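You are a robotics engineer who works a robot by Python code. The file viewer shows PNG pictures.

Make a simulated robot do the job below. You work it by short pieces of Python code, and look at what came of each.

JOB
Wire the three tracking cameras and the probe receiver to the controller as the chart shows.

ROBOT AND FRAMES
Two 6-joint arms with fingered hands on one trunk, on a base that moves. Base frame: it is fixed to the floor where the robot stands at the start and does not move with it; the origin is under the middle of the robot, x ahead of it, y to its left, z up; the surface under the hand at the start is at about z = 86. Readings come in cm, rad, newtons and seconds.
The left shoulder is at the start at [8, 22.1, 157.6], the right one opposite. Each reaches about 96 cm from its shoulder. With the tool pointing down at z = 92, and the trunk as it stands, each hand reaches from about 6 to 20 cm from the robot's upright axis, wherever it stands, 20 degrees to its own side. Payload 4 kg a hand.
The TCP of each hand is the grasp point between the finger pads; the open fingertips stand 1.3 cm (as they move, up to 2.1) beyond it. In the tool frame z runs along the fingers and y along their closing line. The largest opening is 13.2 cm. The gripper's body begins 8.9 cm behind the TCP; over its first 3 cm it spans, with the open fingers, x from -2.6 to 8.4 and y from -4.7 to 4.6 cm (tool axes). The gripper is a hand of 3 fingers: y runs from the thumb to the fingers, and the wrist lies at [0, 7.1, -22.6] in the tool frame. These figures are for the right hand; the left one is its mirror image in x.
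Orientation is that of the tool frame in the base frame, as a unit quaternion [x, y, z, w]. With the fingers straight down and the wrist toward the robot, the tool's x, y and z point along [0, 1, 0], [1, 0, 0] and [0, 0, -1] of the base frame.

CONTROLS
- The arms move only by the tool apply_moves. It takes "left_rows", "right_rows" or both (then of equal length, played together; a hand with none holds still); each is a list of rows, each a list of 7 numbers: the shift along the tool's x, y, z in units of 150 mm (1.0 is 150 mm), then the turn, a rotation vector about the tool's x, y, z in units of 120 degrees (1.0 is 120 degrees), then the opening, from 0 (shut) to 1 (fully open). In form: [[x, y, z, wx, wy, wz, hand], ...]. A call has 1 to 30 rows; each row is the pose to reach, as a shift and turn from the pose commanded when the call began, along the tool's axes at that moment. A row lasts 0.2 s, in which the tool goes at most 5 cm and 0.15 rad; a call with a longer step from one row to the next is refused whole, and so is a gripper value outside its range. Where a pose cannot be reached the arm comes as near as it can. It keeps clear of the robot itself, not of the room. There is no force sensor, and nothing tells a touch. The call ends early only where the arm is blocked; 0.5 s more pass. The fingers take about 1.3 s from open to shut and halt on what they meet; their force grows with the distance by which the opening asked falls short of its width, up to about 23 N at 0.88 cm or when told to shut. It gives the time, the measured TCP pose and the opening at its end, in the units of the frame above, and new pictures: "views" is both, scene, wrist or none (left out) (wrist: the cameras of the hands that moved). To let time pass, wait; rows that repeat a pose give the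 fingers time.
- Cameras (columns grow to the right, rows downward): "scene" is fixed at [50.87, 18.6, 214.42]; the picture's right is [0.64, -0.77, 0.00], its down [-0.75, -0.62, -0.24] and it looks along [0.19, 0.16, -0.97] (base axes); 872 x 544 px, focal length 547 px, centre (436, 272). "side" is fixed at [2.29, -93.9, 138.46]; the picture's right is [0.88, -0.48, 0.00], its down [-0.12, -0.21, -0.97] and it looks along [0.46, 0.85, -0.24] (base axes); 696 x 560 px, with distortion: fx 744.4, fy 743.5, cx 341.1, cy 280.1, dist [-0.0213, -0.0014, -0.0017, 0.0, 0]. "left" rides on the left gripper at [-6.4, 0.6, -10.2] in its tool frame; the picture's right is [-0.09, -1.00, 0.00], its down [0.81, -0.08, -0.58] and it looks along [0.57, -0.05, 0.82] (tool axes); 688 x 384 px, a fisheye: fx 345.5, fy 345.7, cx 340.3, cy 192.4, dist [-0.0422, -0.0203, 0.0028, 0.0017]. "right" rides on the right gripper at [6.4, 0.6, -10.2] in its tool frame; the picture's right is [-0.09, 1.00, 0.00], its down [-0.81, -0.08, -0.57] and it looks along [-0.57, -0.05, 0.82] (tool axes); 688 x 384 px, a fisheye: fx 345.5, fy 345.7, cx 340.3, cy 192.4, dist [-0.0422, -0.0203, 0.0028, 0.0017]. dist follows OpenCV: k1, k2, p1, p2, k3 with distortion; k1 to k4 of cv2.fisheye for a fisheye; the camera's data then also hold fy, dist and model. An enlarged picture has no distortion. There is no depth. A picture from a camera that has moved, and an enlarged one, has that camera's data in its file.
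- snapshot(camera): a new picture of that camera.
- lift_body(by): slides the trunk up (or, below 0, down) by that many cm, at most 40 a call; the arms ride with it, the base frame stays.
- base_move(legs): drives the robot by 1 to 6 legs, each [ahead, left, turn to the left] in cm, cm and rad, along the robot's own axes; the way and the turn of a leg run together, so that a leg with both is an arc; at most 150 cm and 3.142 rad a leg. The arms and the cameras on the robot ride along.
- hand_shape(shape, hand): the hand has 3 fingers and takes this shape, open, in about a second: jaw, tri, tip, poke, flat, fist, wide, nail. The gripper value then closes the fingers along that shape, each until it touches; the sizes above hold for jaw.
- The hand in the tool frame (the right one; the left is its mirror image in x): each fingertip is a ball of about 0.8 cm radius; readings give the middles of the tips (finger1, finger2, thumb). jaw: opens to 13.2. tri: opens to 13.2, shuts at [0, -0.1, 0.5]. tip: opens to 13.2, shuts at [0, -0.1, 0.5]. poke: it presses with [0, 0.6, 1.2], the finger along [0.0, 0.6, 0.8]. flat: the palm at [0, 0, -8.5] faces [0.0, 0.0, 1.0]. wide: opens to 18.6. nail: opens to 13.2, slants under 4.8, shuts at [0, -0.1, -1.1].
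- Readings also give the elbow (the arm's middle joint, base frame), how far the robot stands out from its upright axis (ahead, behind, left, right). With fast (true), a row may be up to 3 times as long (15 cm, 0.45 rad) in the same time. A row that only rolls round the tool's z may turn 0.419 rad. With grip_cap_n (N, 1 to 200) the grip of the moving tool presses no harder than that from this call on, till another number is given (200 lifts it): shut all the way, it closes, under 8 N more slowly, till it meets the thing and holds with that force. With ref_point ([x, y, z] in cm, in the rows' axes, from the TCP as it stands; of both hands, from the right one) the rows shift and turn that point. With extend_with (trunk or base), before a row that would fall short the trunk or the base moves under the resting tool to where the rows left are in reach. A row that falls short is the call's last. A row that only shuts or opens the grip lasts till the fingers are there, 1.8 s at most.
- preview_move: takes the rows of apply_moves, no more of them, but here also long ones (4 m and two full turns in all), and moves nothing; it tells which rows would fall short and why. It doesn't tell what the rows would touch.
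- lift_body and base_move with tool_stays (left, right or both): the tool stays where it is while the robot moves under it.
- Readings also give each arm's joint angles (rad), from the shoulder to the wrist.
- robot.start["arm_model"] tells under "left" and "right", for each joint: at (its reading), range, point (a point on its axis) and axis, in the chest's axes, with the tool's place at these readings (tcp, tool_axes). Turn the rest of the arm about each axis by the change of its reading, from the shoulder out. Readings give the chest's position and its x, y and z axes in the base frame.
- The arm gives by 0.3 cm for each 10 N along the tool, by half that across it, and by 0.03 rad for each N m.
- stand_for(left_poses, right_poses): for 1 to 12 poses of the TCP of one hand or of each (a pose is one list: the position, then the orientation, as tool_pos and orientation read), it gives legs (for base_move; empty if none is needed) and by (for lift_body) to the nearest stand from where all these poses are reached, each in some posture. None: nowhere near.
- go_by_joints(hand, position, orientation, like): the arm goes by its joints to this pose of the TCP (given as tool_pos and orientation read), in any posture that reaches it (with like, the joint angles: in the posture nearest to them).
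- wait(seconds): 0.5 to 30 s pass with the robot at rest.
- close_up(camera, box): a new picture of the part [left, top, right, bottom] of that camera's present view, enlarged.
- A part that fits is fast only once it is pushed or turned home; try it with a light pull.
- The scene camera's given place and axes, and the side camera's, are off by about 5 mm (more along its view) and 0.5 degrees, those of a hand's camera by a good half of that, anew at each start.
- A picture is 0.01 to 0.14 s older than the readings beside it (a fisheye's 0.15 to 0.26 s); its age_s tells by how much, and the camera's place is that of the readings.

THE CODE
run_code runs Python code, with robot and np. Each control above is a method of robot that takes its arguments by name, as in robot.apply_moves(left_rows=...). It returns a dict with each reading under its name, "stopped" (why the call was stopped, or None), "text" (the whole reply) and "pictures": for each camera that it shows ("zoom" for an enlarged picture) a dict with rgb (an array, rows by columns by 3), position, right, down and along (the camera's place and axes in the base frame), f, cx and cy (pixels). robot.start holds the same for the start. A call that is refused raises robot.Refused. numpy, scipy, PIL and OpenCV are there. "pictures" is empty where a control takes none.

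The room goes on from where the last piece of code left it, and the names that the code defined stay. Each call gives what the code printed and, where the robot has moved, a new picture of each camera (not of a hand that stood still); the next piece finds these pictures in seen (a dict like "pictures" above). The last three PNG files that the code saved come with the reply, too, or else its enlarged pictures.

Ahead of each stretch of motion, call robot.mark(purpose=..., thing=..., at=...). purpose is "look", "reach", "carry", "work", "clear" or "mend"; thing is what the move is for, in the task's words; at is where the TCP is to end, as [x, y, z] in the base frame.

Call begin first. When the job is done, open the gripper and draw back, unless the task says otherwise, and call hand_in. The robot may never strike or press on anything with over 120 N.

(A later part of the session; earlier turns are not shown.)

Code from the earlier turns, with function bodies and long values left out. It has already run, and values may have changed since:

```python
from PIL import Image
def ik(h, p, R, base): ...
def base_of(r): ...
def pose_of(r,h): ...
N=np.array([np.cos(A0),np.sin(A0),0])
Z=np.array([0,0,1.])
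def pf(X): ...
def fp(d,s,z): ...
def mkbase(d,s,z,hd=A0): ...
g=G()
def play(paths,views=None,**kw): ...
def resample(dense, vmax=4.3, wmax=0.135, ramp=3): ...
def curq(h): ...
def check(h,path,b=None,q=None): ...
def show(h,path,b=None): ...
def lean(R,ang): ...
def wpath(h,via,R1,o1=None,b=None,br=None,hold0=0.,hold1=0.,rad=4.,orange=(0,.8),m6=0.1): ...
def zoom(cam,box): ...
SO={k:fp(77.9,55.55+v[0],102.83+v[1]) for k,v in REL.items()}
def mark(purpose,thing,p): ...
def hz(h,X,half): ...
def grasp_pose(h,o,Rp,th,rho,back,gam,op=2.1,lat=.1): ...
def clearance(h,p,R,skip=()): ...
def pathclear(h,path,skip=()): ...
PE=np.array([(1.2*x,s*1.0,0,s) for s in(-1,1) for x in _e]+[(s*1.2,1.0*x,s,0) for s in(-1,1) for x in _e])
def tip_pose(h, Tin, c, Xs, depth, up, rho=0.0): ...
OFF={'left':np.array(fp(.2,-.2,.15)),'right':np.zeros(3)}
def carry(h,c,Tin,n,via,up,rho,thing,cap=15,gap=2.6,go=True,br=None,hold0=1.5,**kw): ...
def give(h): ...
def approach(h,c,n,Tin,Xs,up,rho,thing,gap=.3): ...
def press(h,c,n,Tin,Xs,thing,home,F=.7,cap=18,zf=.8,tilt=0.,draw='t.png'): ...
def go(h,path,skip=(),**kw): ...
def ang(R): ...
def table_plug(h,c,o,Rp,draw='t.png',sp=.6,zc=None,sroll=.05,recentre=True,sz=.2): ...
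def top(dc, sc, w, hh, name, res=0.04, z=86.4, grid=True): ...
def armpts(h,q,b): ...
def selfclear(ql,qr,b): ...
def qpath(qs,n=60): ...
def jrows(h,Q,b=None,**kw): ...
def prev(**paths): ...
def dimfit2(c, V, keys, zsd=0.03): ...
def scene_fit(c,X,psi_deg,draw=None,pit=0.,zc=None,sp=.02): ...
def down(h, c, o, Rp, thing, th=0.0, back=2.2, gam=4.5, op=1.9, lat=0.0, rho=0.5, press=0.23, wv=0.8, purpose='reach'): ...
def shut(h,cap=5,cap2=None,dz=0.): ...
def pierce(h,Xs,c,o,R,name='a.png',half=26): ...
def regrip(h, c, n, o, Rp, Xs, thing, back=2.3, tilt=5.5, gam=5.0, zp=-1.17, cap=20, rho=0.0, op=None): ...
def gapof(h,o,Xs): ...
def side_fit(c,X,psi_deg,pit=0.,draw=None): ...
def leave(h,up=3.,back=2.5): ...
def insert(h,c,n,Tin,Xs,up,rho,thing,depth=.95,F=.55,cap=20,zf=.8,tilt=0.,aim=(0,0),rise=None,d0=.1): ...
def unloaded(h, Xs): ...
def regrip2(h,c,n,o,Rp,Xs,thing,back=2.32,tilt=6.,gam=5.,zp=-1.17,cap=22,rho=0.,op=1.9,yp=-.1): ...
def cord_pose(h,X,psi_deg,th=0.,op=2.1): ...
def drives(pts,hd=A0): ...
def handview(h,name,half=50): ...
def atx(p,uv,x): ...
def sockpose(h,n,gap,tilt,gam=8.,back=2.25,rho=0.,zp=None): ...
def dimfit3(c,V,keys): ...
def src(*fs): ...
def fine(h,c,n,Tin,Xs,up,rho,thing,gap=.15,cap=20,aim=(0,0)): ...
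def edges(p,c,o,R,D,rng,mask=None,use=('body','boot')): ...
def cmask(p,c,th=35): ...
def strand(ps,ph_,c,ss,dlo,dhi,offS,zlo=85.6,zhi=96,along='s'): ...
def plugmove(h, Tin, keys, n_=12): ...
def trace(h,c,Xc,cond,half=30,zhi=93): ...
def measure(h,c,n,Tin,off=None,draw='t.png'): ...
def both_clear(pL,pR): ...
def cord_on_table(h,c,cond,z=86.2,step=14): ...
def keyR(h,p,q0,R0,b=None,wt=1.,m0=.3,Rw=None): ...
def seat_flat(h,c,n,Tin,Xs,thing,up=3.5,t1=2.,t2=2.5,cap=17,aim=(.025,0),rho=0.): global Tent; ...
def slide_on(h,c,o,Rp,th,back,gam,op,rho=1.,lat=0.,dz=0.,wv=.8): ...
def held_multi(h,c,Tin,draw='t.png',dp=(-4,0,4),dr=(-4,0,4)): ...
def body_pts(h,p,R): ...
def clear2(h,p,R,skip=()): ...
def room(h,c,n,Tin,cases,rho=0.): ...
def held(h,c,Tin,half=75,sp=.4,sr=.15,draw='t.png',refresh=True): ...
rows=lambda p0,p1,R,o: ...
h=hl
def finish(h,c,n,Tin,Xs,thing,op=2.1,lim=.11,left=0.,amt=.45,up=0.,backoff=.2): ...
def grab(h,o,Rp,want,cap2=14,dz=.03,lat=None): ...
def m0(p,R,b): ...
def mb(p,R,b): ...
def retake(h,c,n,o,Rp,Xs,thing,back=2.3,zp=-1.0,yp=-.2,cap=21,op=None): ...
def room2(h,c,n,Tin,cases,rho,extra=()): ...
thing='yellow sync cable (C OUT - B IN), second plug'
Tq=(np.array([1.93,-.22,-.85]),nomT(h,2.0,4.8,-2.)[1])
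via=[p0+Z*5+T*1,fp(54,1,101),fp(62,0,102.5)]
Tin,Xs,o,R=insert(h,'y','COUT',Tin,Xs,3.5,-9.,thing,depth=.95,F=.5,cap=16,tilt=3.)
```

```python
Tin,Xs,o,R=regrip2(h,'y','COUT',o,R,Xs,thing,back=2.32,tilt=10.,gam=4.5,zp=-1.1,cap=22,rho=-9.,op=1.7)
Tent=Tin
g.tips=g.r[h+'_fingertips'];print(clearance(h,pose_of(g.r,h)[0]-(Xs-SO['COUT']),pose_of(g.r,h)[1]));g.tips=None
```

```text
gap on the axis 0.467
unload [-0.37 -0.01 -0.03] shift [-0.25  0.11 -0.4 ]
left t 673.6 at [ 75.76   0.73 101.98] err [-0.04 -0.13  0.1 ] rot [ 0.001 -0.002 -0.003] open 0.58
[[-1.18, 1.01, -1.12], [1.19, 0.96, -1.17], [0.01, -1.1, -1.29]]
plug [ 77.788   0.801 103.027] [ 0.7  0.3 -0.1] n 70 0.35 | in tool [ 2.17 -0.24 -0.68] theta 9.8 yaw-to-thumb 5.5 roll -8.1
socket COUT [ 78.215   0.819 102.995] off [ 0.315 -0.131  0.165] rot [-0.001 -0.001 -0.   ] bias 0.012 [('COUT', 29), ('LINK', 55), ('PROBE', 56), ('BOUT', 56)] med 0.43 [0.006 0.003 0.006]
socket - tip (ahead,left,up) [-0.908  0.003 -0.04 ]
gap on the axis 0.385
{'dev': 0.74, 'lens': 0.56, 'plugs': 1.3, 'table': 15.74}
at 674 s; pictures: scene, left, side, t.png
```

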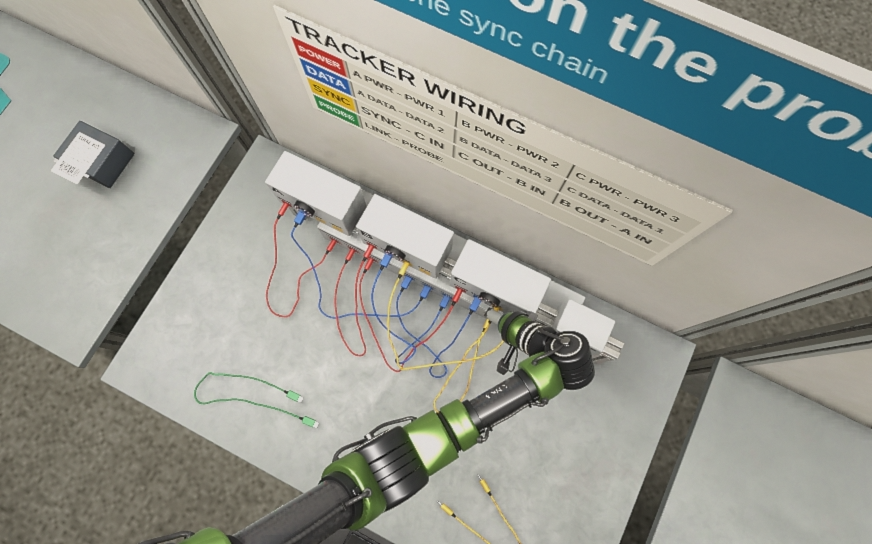

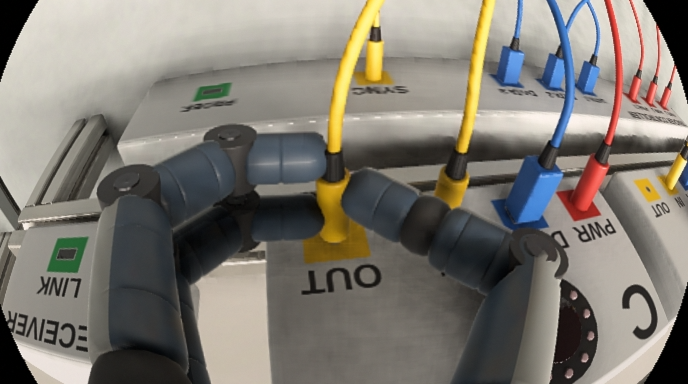

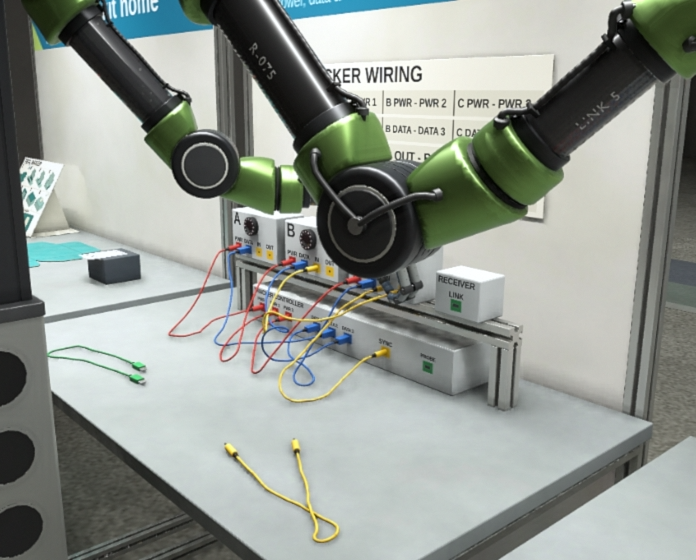

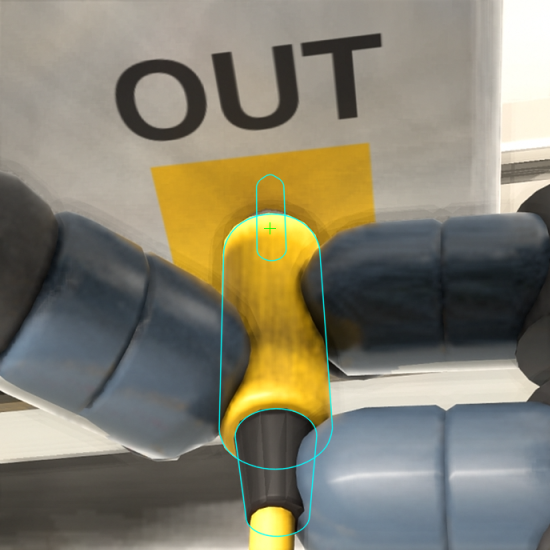

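```python
Tin,Xs,o,R=press(h,'y','COUT',Tin,Xs,thing,1.65,F=.95,cap=22,tilt=2.)
gapof(h,o,Xs);g.tips=g.r[h+'_fingertips'];print(clearance(h,pose_of(g.r,h)[0]-(Xs-SO['COUT']),pose_of(g.r,h)[1]));g.tips=None
pierce(h,Xs,'y',o,R)
```

```text
left t 675.0 at [ 76.41   1.02 102.02] err [-0.67  0.23 -0.27] rot [ 0.005  0.006 -0.002] open 0.61
[[-1.18, 1.01, -1.12], [1.22, 0.98, -1.07], [-0.05, -1.12, -1.37]]
plug [ 78.218   0.803 103.058] [ 0.7 -0.8  0.2] n 72 0.3 | in tool [ 2.02 -0.22 -0.6 ] theta 12.4 yaw-to-thumb 5.0 roll -8.2
socket COUT [ 78.207   0.802 102.992] off [ 0.307 -0.148  0.162] rot [-0.001 -0.004 -0.   ] bias 0.013 [('COUT', 18), ('LINK', 56), ('PROBE', 56), ('BOUT', 56)] med 0.39 [0.006 0.005 0.007]
socket - tip (ahead,left,up) [-1.346 -0.018 -0.048]
gap on the axis -0.098
{'dev': 0.06, 'lens': 0.1, 'plugs': 1.17, 'table': 15.74}
at 675 s; pictures: scene, left, side, t.png, a.png
```

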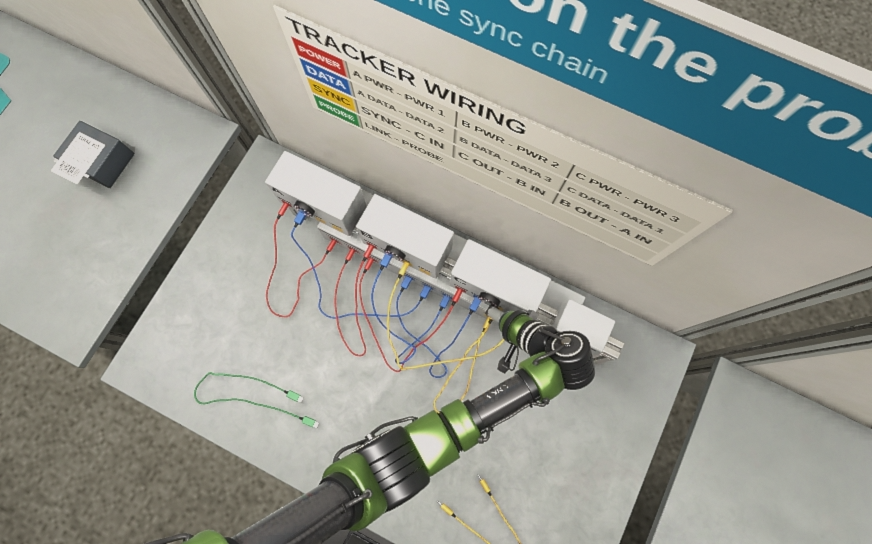

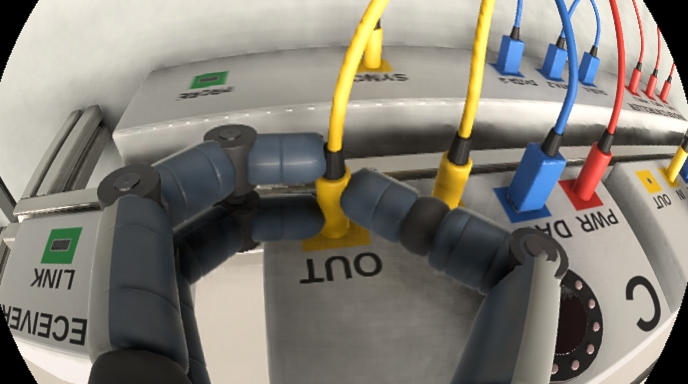

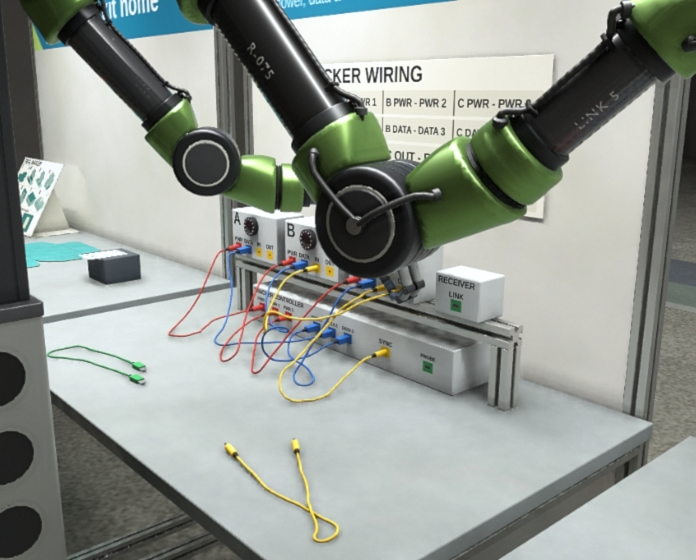

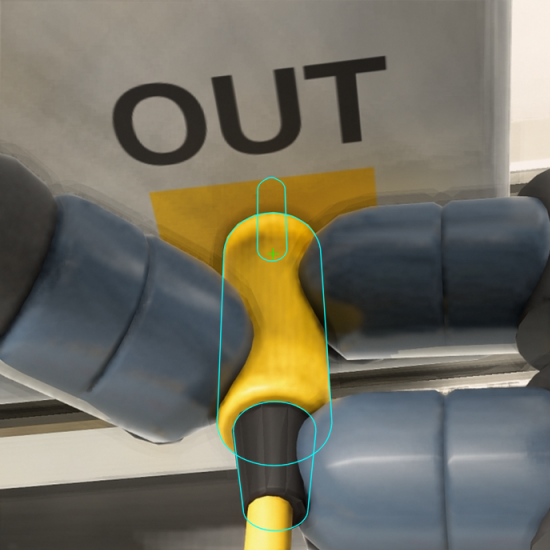

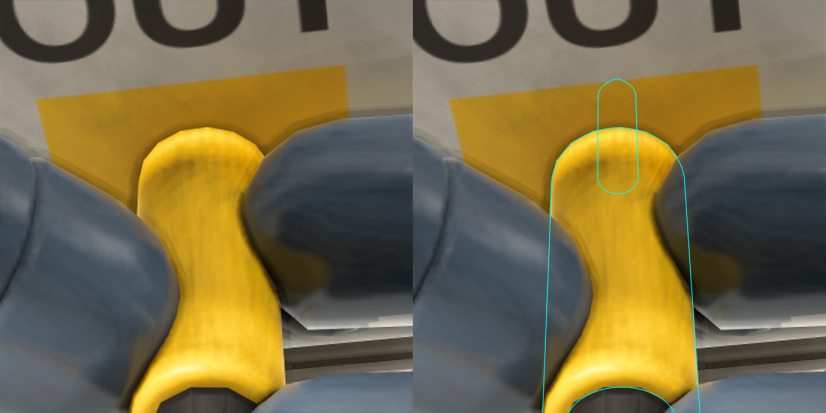

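```python
Tin,Xs,o,R=finish(h,'y','COUT',Tin,Xs,thing,op=1.7,lim=.0,amt=.45,backoff=.25)
pz=hz(h,SO['LINK']+(Xs-SO['COUT']),45);Image.fromarray(pz['rgb'][::-1,::-1]).save('a.png')
print(PE[:,0].min(),PE[:,0].max(),PE[:,1].min(),PE[:,1].max())
top(45,0,70,46,'top.png',res=0.06)
```

```text
left t 676.0 at [ 76.35   0.96 102.  ] err [0.29 0.07 0.32] rot [ 0.001 -0.004  0.001] open 0.61
plug [ 78.104   0.717 102.966] [ 0.8  0.9 -0.1] n 77 0.33 | in tool [ 2.1  -0.23 -0.67] theta 11.2 yaw-to-thumb 5.2 roll -8.1
socket COUT [ 78.086   0.713 102.918] off [ 0.186 -0.237  0.088] rot [-0.003 -0.001 -0.001] bias 0.012 [('COUT', 20), ('LINK', 56), ('PROBE', 56), ('BOUT', 56)] med 0.39 [0.006 0.004 0.007]
socket - tip (ahead,left,up) [-1.353 -0.021 -0.07 ]
gap on the axis -0.084
left t 677.3 at [ 76.06   0.85 101.77] err [ 0.04 -0.02 -0.07] rot [ 0.     0.001 -0.001] open 1.7
plug [ 78.003   0.883 103.08 ] [ 0.6  1.2 -0.1] n 143 0.32 | in tool [ 2.23 -0.36 -0.66] theta 10.8 yaw-to-thumb 5.2 roll -8.2
socket COUT [ 78.261   0.915 102.855] off [ 0.361 -0.035  0.025] rot [-0.011 -0.004 -0.018] bias 0.037 [('COUT', 41), ('LINK', 37), ('PROBE', 26), ('BOUT', 22)] med 0.39 [0.018 0.007 0.014]
socket - tip (ahead,left,up) [-1.076  0.017 -0.252]
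gap on the axis -0.051
['PWR1', 'APWR', 'SYNC', 'CIN', 'DATA1', 'CDATA', 'DATA2', 'ADATA', 'DATA3', 'BDATA', 'PWR3', 'CPWR', 'PWR2', 'BPWR', 'BIN', 'COUT']
-1.2 1.2 -1.0 1.0
at 677 s; pictures: scene, left, side, t.png, a.png, top.png
```

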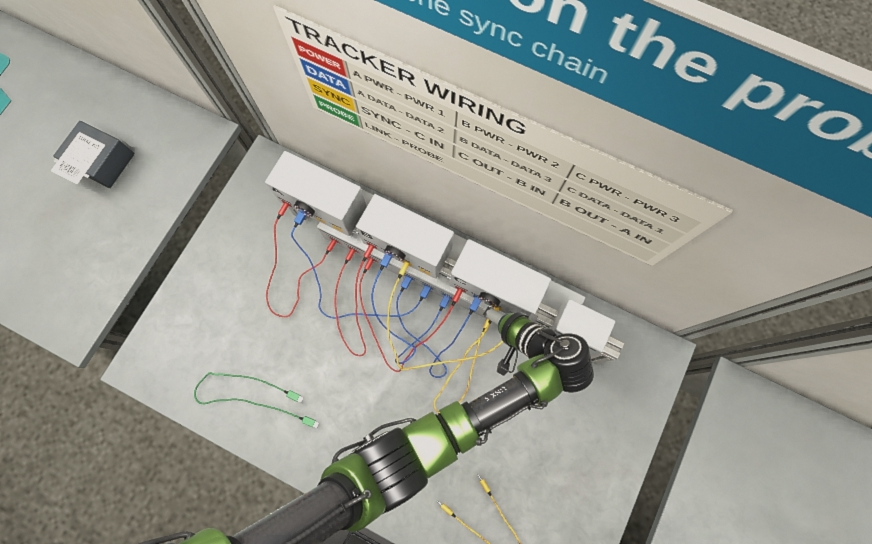

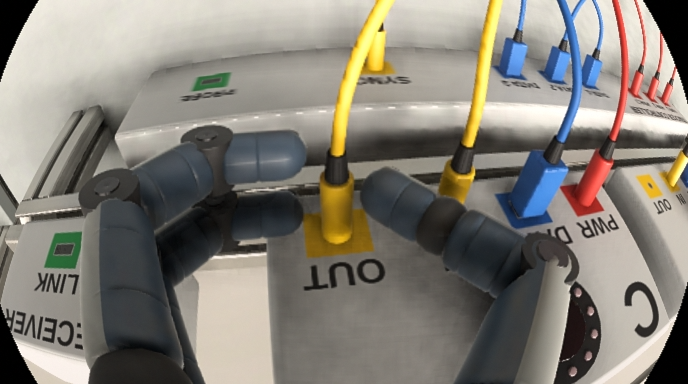

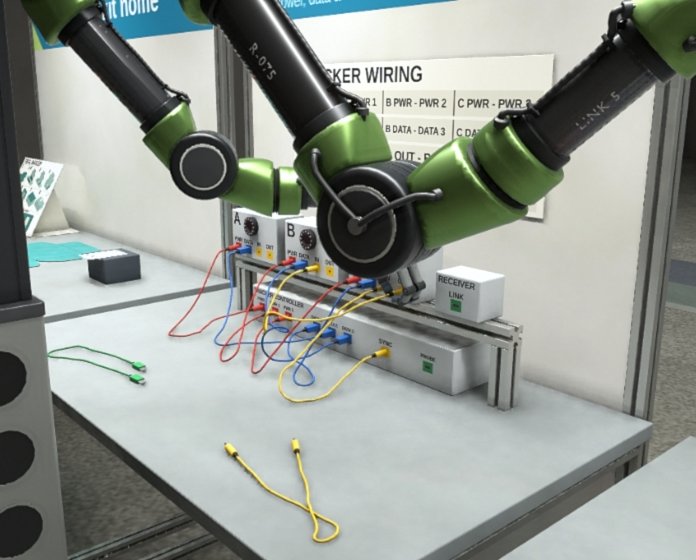

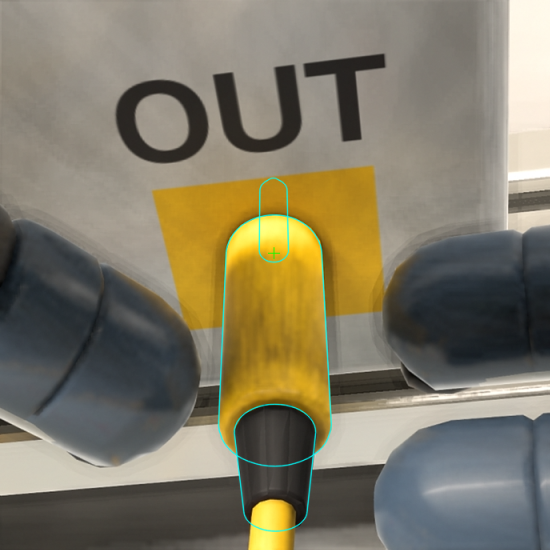

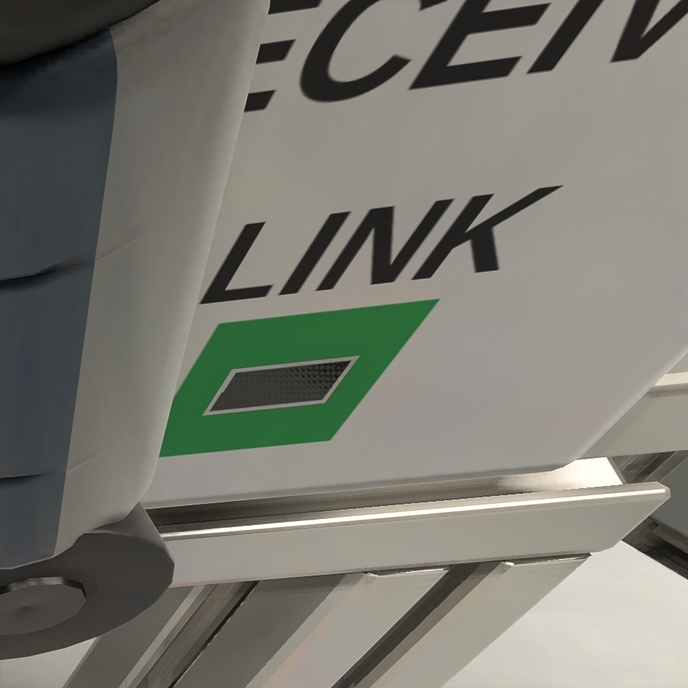

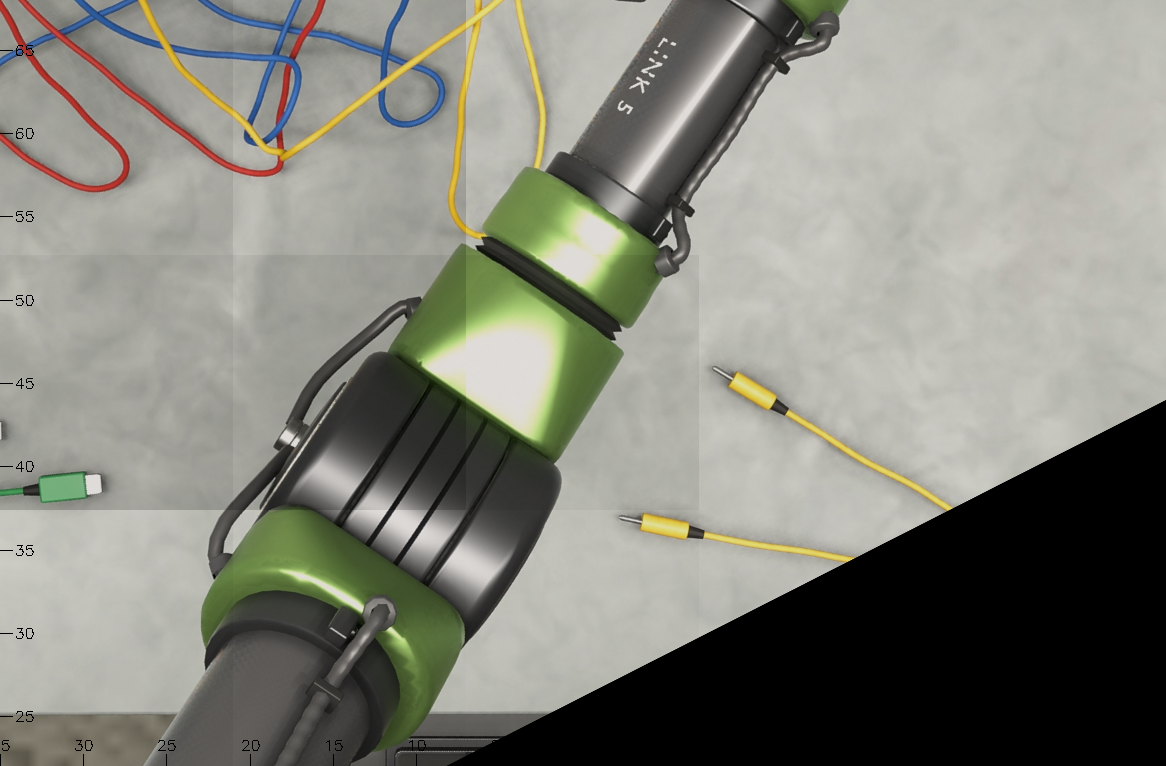

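```python
o1a,R1a=scene_fit('y',fp(36.5,-4.9,86.4),80)
o1b,R1b=scene_fit('y',fp(44.6,-10.1,86.4),58)
b=base_of(g.r)
for k,(o_,R_) in dict(Y1a=(o1a,R1a),Y1b=(o1b,R1b)).items():
    pg,Rg=grasp_pose(h,o_,R_,np.radians(.5),np.radians(.5),2.0,np.radians(4.5),op=1.8,lat=0)
    for dz in(0,2.1,3):
        print(k,dz,[(x[0].round(2),round(float(x[1]),2)) for x in ik(h,pg+Z*dz,Rg,b)])
p=zoom('side',[270,470,370,550]);Image.fromarray(p['rgb']).save('a.png')
```

```text
scene plug [36.79 -3.45 86.53] [78.2 -0.  -0. ] 142 0.36
scene plug [45.36 -8.9  86.53] [58.7  0.1 -0. ] 144 0.34
Y1a 0 [(array([-0.99, -0.01,  0.  ,  1.35,  0.44, -1.87,  0.72]), 0.13), (array([-0.99, -0.01,  0.  ,  1.35, -2.7 ,  1.87, -2.42]), 0.13)]
Y1a 2.1 [(array([-0.99, -0.03,  0.  ,  1.43,  0.45, -1.93,  0.75]), 0.07), (array([-0.99, -0.03,  0.  ,  1.43, -2.69,  1.93, -2.39]), 0.07)]
Y1a 3 [(array([-0.99, -0.04,  0.  ,  1.47,  0.46, -1.96,  0.77]), 0.05), (array([-0.99, -0.04,  0.  ,  1.47, -2.69,  1.96, -2.38]), 0.05)]
Y1b 0 [(array([-0.95,  0.29,  0.  ,  0.96,  0.21, -1.91,  0.33]), 0.1), (array([-0.95,  0.29,  0.  ,  0.96, -2.93,  1.91, -2.81]), -0.07)]
Y1b 2.1 [(array([-0.95,  0.26,  0.  ,  1.07,  0.22, -1.99,  0.35]), 0.02), (array([-0.95,  0.26,  0.  ,  1.07, -2.92,  1.99, -2.79]), -0.06)]
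Y1b 3 [(array([-0.95,  0.25,  0.  ,  1.11,  0.22, -2.02,  0.36]), -0.01), (array([-0.95,  0.25,  0.  ,  1.11, -2.92,  2.02, -2.78]), -0.06)]
at 677 s; pictures: a.png
```

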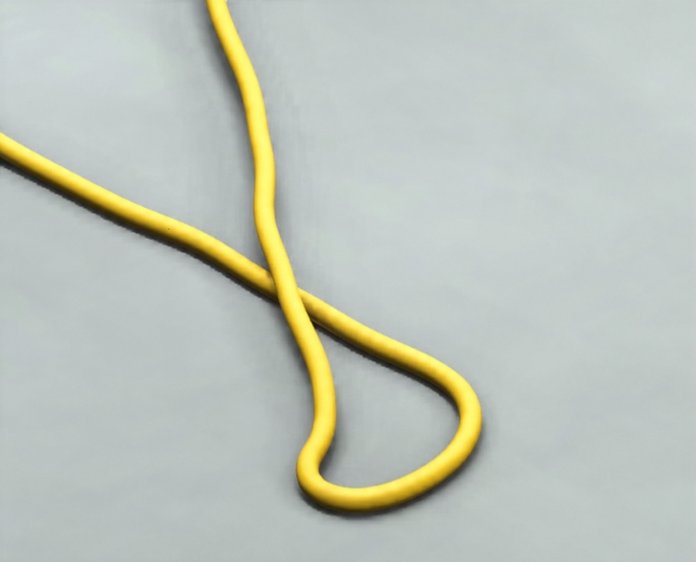

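```python
oGa,RGa=scene_fit('g',fp(38.7,31.3,86.4),-87)[:2]
oGb,RGb=scene_fit('g',fp(42.1,37.3,86.4),-90)[:2]
P1={k:grasp_pose(h,o_,R_,np.radians(th),np.radians(.5),2.0,np.radians(4.5),op=1.8,lat=0) for k,(o_,R_,th) in dict(Y1b=(o1b,R1b,.5),Ga=(oGa,RGa,3),Gb=(oGb,RGb,3)).items()}
socks={n:tip_pose(h,Tq,'y',SO[n],dep,np.radians(up),np.radians(rho)) for n,rho,dep,up in(('BOUT',-14,-2.6,3.5),('AIN',-5,2.,9))}
for d_,s_b in((15.05,.68),(15,4),(15,7),(12,4),(10,2),(7,0),(10,-6),(5,-6)):
    b2=mkbase(d_,s_b,157.44)
    print(d_,s_b,{k:(m0(*v,b2),m0(v[0]+Z*2.1,v[1],b2)) for k,v in P1.items()},{n:m0(*v,b2) for n,v in socks.items()},ik(h,*P1['Ga'],b2)[0][0].round(2))
```

```text
scene plug [38.99 29.83 86.47] [-84.3   0.1  -2.5] 135 0.57
scene plug [42.2  35.82 86.47] [-88.7   0.1  -2.3] 127 0.53
15.05 0.68 {'Y1b': (0.1, 0.02), 'Ga': (0.57, 0.55), 'Gb': (0.75, 0.73)} {'BOUT': 0.24, 'AIN': 0.74} [ 0.88 -0.58  0.    1.79  0.72 -0.89  1.93]
15 4 {'Y1b': (0.16, 0.07), 'Ga': (0.52, 0.49), 'Gb': (0.69, 0.67)} {'BOUT': 0.2, 'AIN': 0.69} [ 0.69 -0.63  0.    1.81  0.68 -0.75  2.09]
15 7 {'Y1b': (0.23, 0.14), 'Ga': (0.48, 0.46), 'Gb': (0.64, 0.61)} {'BOUT': 0.16, 'AIN': 0.64} [ 0.44 -0.67  0.    1.82  0.56 -0.59  2.36]
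12 4 {'Y1b': (0.2, 0.1), 'Ga': (0.58, 0.55), 'Gb': (0.74, 0.72)} {'BOUT': 0.24, 'AIN': 0.71} [ 0.55 -0.57  0.    1.79  0.59 -0.7   2.28]
10 2 {'Y1b': (0.18, 0.08), 'Ga': (0.64, 0.62), 'Gb': (0.81, 0.79)} {'BOUT': 0.29, 'AIN': 0.63} [ 0.59 -0.51  0.    1.75  0.59 -0.75  2.26]
7 0 {'Y1b': (0.19, 0.08), 'Ga': (0.72, 0.67), 'Gb': (0.9, 0.86)} {'BOUT': 0.36, 'AIN': 0.37} [ 0.59 -0.42  0.    1.7   0.57 -0.78  2.29]
10 -6 {'Y1b': (0.05, -0.03), 'Ga': (0.78, 0.76), 'Gb': (0.92, 0.89)} {'BOUT': 0.39, 'AIN': 0.45} [ 0.9  -0.37  0.    1.67  0.68 -0.96  1.98]
5 -6 {'Y1b': (0.1, 0.02), 'Ga': (0.85, 0.81), 'Gb': (0.99, 0.94)} {'BOUT': 0.47, 'AIN': None} [ 0.74 -0.29  0.    1.61  0.62 -0.89  2.15]
at 677 s; pictures: 2528_zoom.png, 2529_zoom.png
```

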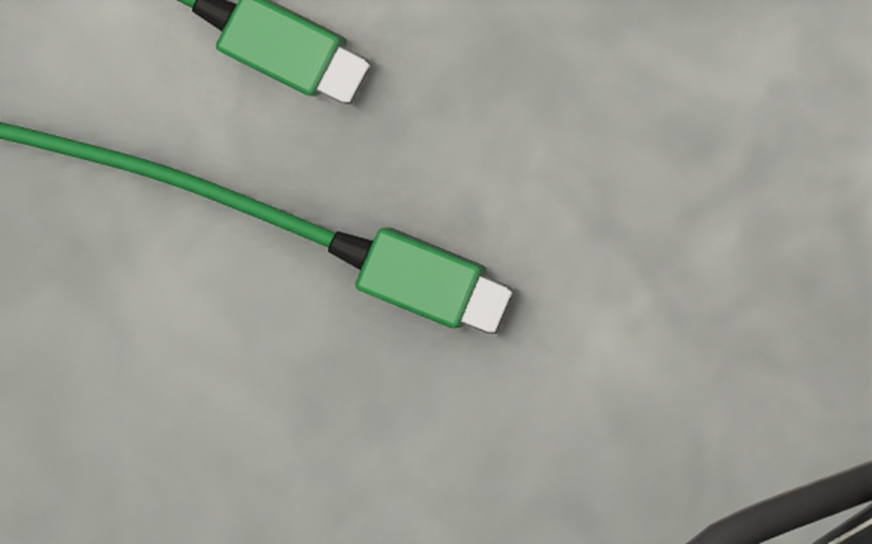

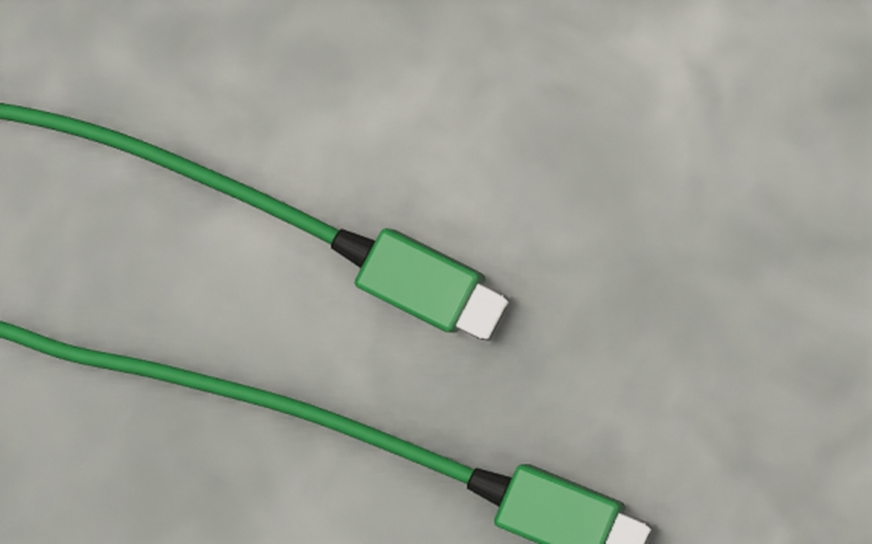

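```python
thing='yellow sync cable (B OUT - A IN), first plug'
pg,Rg=grasp_pose(h,o1b,R1b,np.radians(.5),np.radians(.5),2.0,np.radians(4.5),op=1.8,lat=0)
ph=pg+Z*2.2;Rh=lean(Rg,.09);print(m0(ph,Rh,b),np.degrees(np.arcsin(Rh[2,:2])).round(1))
p0,R0=g.cmd[h];up_=-R0[:,2]
path=resample(wpath(h,[p0+up_*1.4-N*.5,p0+up_*2.2-N*3,fp(64,-4,102),fp(52,-10,95),ph+Z*3,ph],Rh,1.8/13.2,br=0,hold0=4,hold1=1,rad=4))
for p,R,_ in path[:3]: print(pf(p).round(2),clearance(h,p,R,('COUT',)))
show(h,path);m,j,q=check(h,path);print(m,pathclear(h,path,('COUT',)))
print([round(float(np.degrees(np.arccos(-R_[2,2])))) for _,R_,_ in path])
prev(left=path)
```

```text
0.06 [0.5 5.7]
[ 75.2    0.71 102.9 ] {'dev': 1.04, 'lens': 0.98, 'plugs': 1.92, 'table': 16.69}
[ 73.28   0.55 103.72] {'dev': 2.93, 'lens': 2.79, 'plugs': 2.82, 'table': 17.64}
[ 71.81   0.13 103.77] {'dev': 4.34, 'lens': 4.25, 'plugs': 3.82, 'table': 17.89}
left 15 rows; min margin 0.06 jump 0.22 q end [-0.97  0.19  0.    1.18  0.2  -1.94  0.36] tilt max 28 zmin 88.0
[0.18 0.14 0.12 0.12 0.11 0.1  0.11 0.12 0.13 0.12 0.12 0.11 0.07 0.06 0.06] {'dev': 1.04, 'lens': 0.98, 'plugs': 1.92, 'table': 2.22}
[14, 11, 10, 13, 18, 23, 26, 28, 27, 25, 23, 19, 12, 8, 6]
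every row is in reach
left fingertips at the last pose, as now bent (base frame): [[46.6, -2.5, 89.2], [47.5, -0.3, 89.3], [43.9, 0.0, 89.0]]
at 677 s; pictures: scene, side
```

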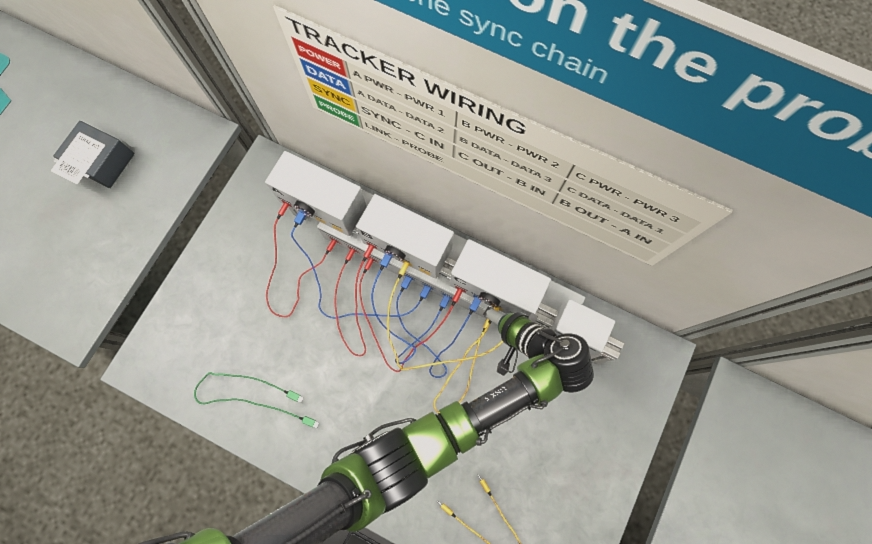

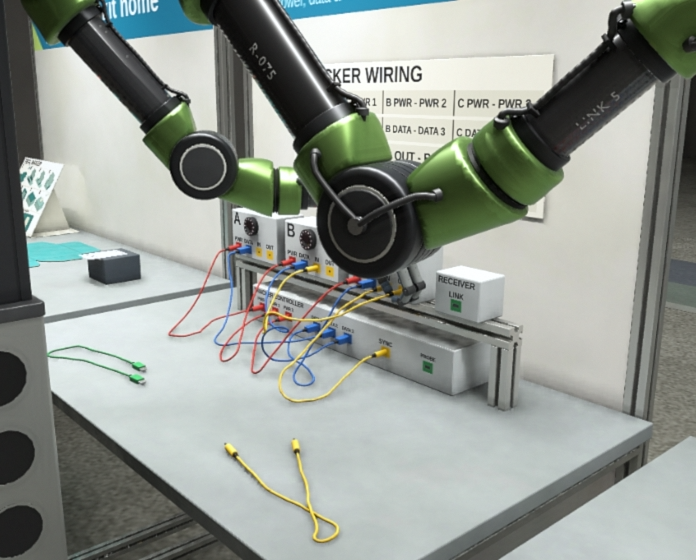

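```python
path=resample(wpath(h,[p0+up_*1.4-N*.5,p0+up_*2.6-N*3,fp(65,-5,103),fp(52,-10,95),ph+Z*3,ph],Rh,1.8/13.2,br=0,hold0=4,hold1=1,rad=4))
mark('reach',thing,ph)
r=go(h,path,('COUT',));print(r['stopped'])
o,Rp=table_plug(h,'y',o1b,R1b)
```

```text
left 15 rows; min margin 0.06 jump 0.22 q end [-0.97  0.19  0.    1.18  0.2  -1.94  0.36] tilt max 29 zmin 88.0
{'dev': 1.04, 'lens': 0.98, 'plugs': 1.93, 'table': 2.22}
left t 680.9 at [ 44.54 -10.68  87.94] err [ 0.17 -0.05 -0.06] rot [-0.003 -0.004 -0.005] open 1.79
None
table plug [45.28 -8.75 86.42] [58.8  0.5 -0. ] 162 0.13 in tool [ 2.12 -0.44  1.5 ] tool-cmd [-0.12 -0.01 -0.06]
at 681 s; pictures: scene, left, side, t.png
```

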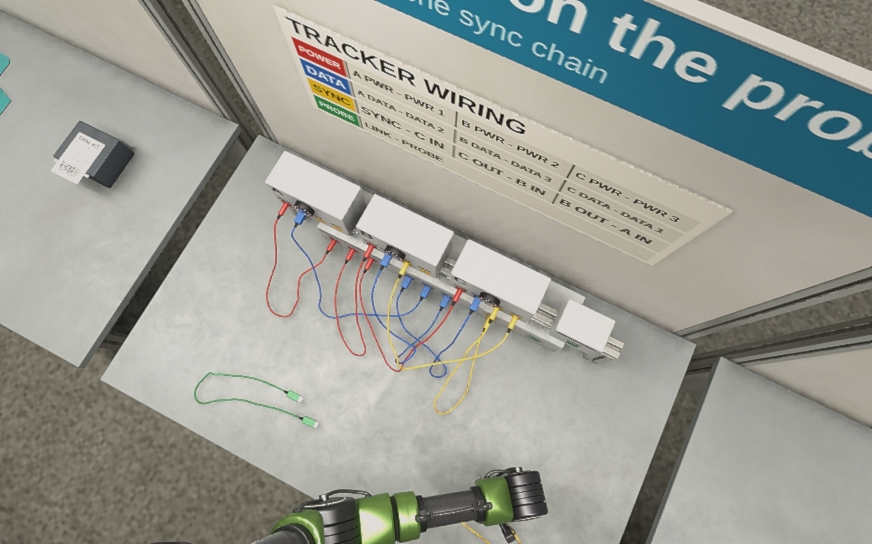

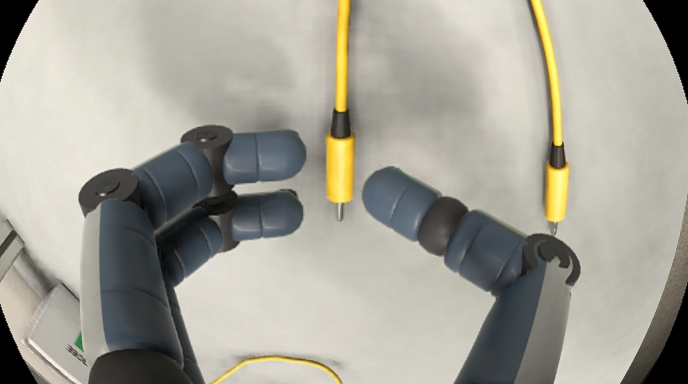

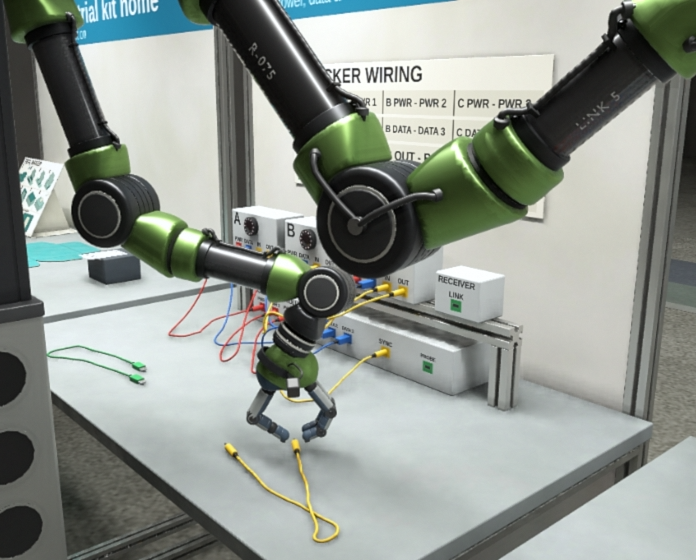

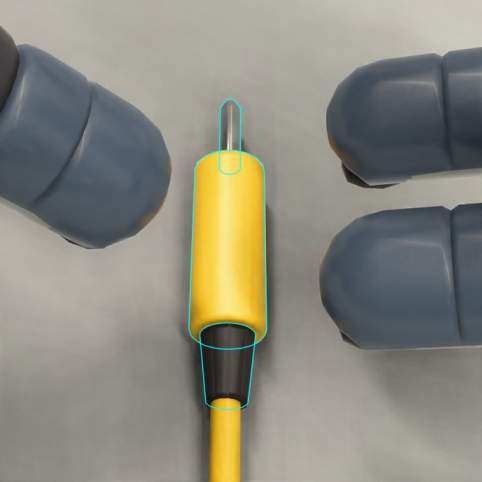

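```python
Tin=down(h,'y',o,Rp,thing,th=.5,back=2.0,gam=4.5,op=1.8,lat=0,rho=.7,press=.1,wv=.7)
print(pf(g.cmd[h][0]),curq(h).round(2))
o,Rp=table_plug(h,'y',o,Rp,recentre=False,sp=.3)
```

```text
contact by eye 85.73 by command 85.79
left t 682.1 at [ 44.38 -10.47  85.77] err [-0.03  0.03  0.13] rot [-0.    -0.002 -0.001] open 1.83
tips pushed up by [0. 0. 0.] [[-1.14, 1.67, -1.01], [1.2, 1.72, -1.02], [-0.01, -1.74, -1.22]]
[ 44.402 -10.499  85.645] [-0.95  0.29  0.    0.97  0.22 -1.92  0.34]
table plug [45.39 -8.74 86.5 ] [58.7  0.3 -0. ] 164 0.2 in tool [ 2.04 -0.06 -0.65] tool-cmd [-0.14  0.06  0.19]
at 682 s; pictures: scene, left, side, t.png
```

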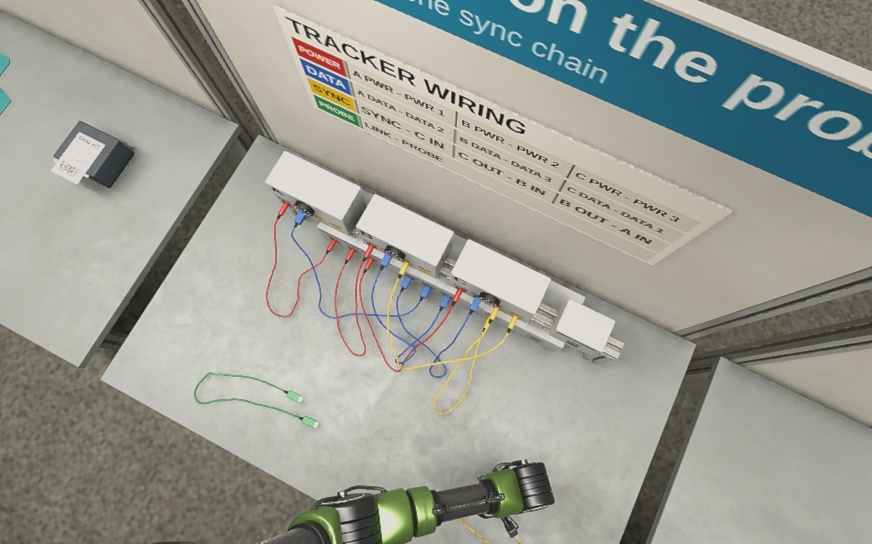

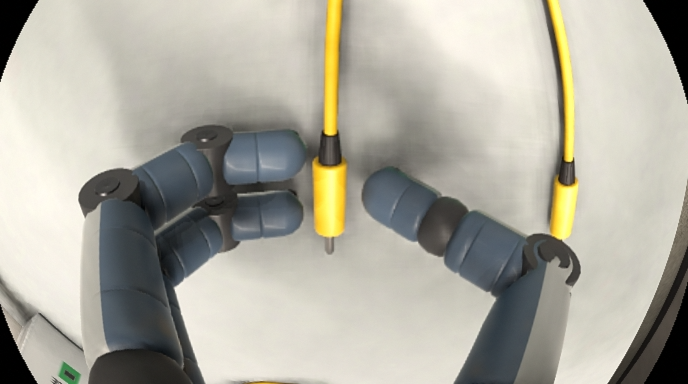

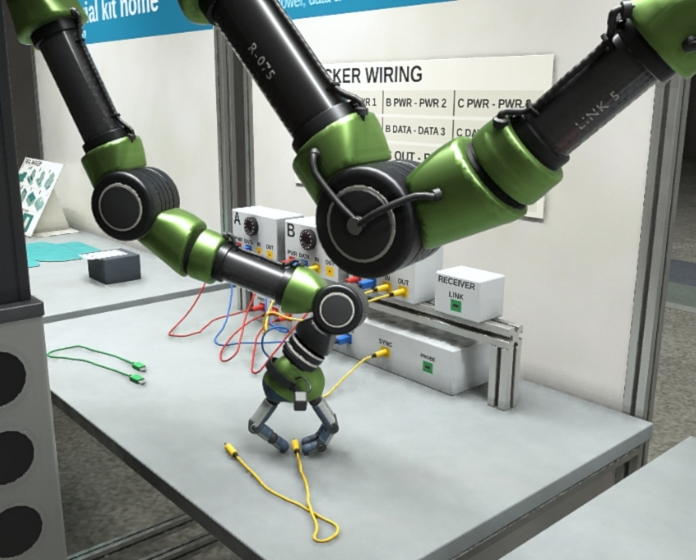

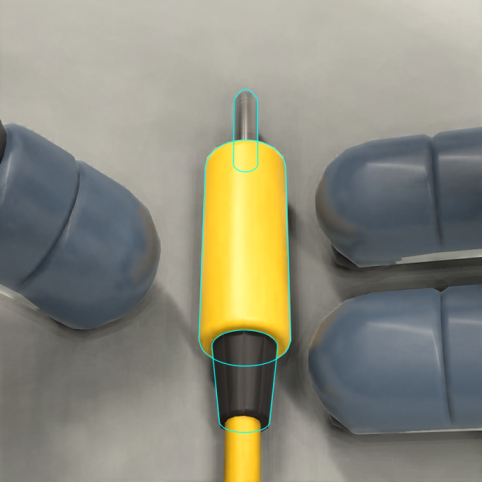

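```python
Tin=grab(h,o,Rp,2.0,dz=-.03)
p0,R0=g.cmd[h];mark('carry',thing,p0+Z*2.8)
rows_=[(p0+Z*z,lean(R0,a_),0.) for z,a_ in((.5,0),(1.2,.04),(2.,.1),(2.8,.16))]
print([m0(p_,R_,b) for p_,R_,_ in rows_])
r=play({h:rows_});print(r[h+'_fingertips'])
Tin=held(h,'y',Tin)[0]
for rho in(-9,-14,-18): room(h,'y','BOUT',Tin,((0,3.5),(.85,6.5)),rho)
```

```text
left t 683.1 at [ 44.48 -10.5   85.75] err [0.08 0.   0.14] rot [-0.002 -0.004  0.002] open 0.61
[[-1.18, 1.03, -1.13], [1.15, 1.09, -1.1], [-0.03, -1.23, -1.21]]
left t 683.6 at [ 44.47 -10.45  85.78] err [0.07 0.05 0.17] rot [-0.002 -0.004  0.002] open 0.57
[[-1.19, 0.97, -1.09], [1.24, 1.01, -1.12], [0.0, -0.99, -1.41]]
[0.08, 0.07, 0.08, 0.09]
left t 685.0 at [ 44.4  -10.41  88.35] err [-0.    0.09 -0.06] rot [ 0.003 -0.004 -0.005] open 0.58
[[-1.19, 0.97, -1.09], [1.24, 1.01, -1.12], [0.0, -0.99, -1.41]]
plug [45.396 -8.559 89.128] [59.3 -0.2 -9.1] n 77 0.21 | in tool [ 2.03 -0.2  -0.8 ] theta -0.0 yaw-to-thumb 5.0 roll 0.6
depth 0 up 3.5 rho -9 {'dev': 1.41, 'lens': 0.87, 'plugs': (1.62, 'BIN')} lean -9.0 tilt 3.4
depth 0.85 up 6.5 rho -9 {'dev': 0.55, 'lens': 0.28, 'plugs': (1.45, 'BIN')} lean -9.0 tilt 6.4
depth 0 up 3.5 rho -14 {'dev': 1.4, 'lens': 0.91, 'plugs': (1.89, 'BIN')} lean -14.0 tilt 3.4
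depth 0.85 up 6.5 rho -14 {'dev': 0.54, 'lens': 0.34, 'plugs': (1.73, 'BIN')} lean -14.0 tilt 6.3
depth 0 up 3.5 rho -18 {'dev': 1.39, 'lens': 0.98, 'plugs': (1.66, 'CPWR')} lean -18.0 tilt 3.3
depth 0.85 up 6.5 rho -18 {'dev': 0.53, 'lens': 0.45, 'plugs': (1.56, 'CPWR')} lean -18.0 tilt 6.2
at 685 s; pictures: scene, left, side, t.png
```

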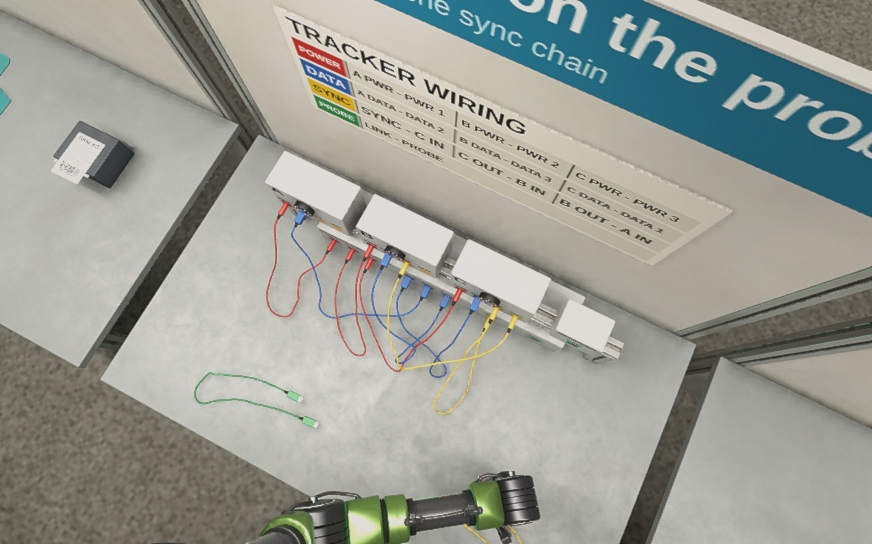

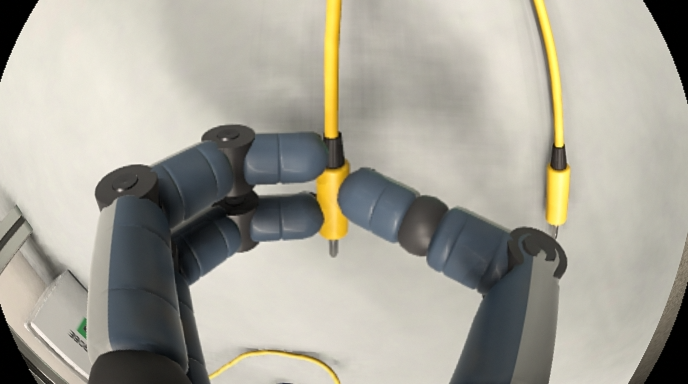

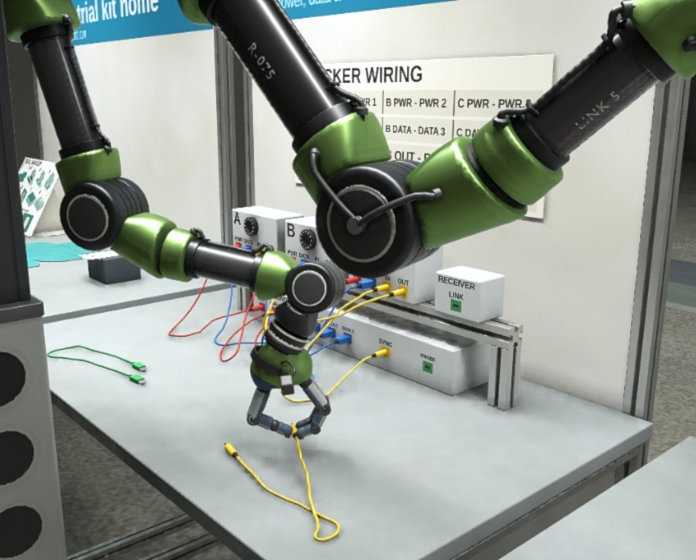

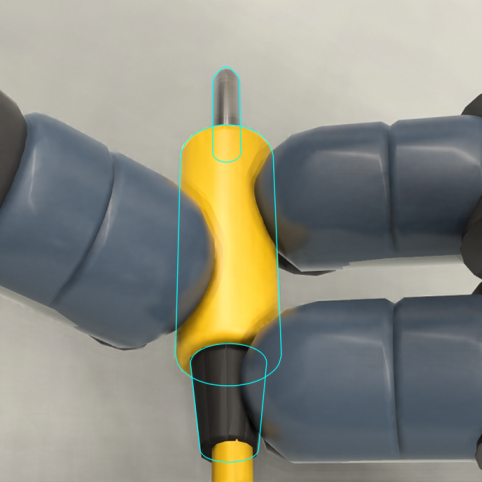

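```python
p0=g.cmd[h][0]
via=[fp(46,-6,94),fp(50,8,101),fp(57,21,104.5)]
path=carry(h,'y',Tin,'BOUT',via,3.5,-14.,thing,cap=14,br=0,go=False,hold0=0.)
m,j,q=check(h,path);print(m);print([round(float(np.degrees(np.arccos(-R_[2,2])))) for _,R_,_ in path])
```

```text
left 16 rows; min margin 0.08 jump 0.24 q end [-0.27  0.29  0.    1.38 -0.96 -1.75 -1.51] tilt max 29 zmin 89.2
{'dev': 3.81, 'lens': 3.27, 'plugs': 2.55, 'table': 3.26}
margin at full depth [0.32, 0.32]
NOT MOVED
[0.08 0.09 0.13 0.12 0.12 0.12 0.12 0.11 0.11 0.12 0.13 0.14 0.17 0.21 0.24 0.26]
[12, 16, 23, 26, 28, 29, 28, 26, 22, 17, 13, 10, 10, 12, 14, 14]
at 685 s; pictures: none, as the robot has not moved
```

```python
g.bias,g.bsd=.009,.005
carry(h,'y',Tin,'BOUT',via,3.5,-14.,thing,cap=14,br=0,hold0=0.)
Tin,Xs,o,R=measure(h,'y','BOUT',Tin,OFF[h])
```

```text
left 16 rows; min margin 0.08 jump 0.24 q end [-0.27  0.29  0.    1.38 -0.96 -1.75 -1.51] tilt max 29 zmin 89.2
{'dev': 3.81, 'lens': 3.27, 'plugs': 2.55, 'table': 3.26}
margin at full depth [0.32, 0.32]
left t 688.8 at [ 72.18  21.95 102.09] err [0.01 0.03 0.09] rot [ 0.002 -0.     0.004] open 0.58
[[-1.19, 0.97, -1.09], [1.24, 1.01, -1.12], [0.0, -0.99, -1.41]]
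plug [ 74.231  21.898 102.835] [ 0.3  2.7 14.6] n 76 0.28 | in tool [ 2.03 -0.22 -0.72] theta 0.8 yaw-to-thumb 5.1 roll 0.6
socket BOUT [ 78.449  21.87  102.865] off [ 0.549 -0.08   0.035] rot [ 0.001 -0.003 -0.001] bias 0.008 [('BOUT', 56), ('AOUT', 56), ('AIN', 56)] med 0.08 [0.039 0.015 0.028]
socket - tip (ahead,left,up) [ 2.885 -0.036 -0.033]
at 689 s; pictures: scene, left, side, t.png
```

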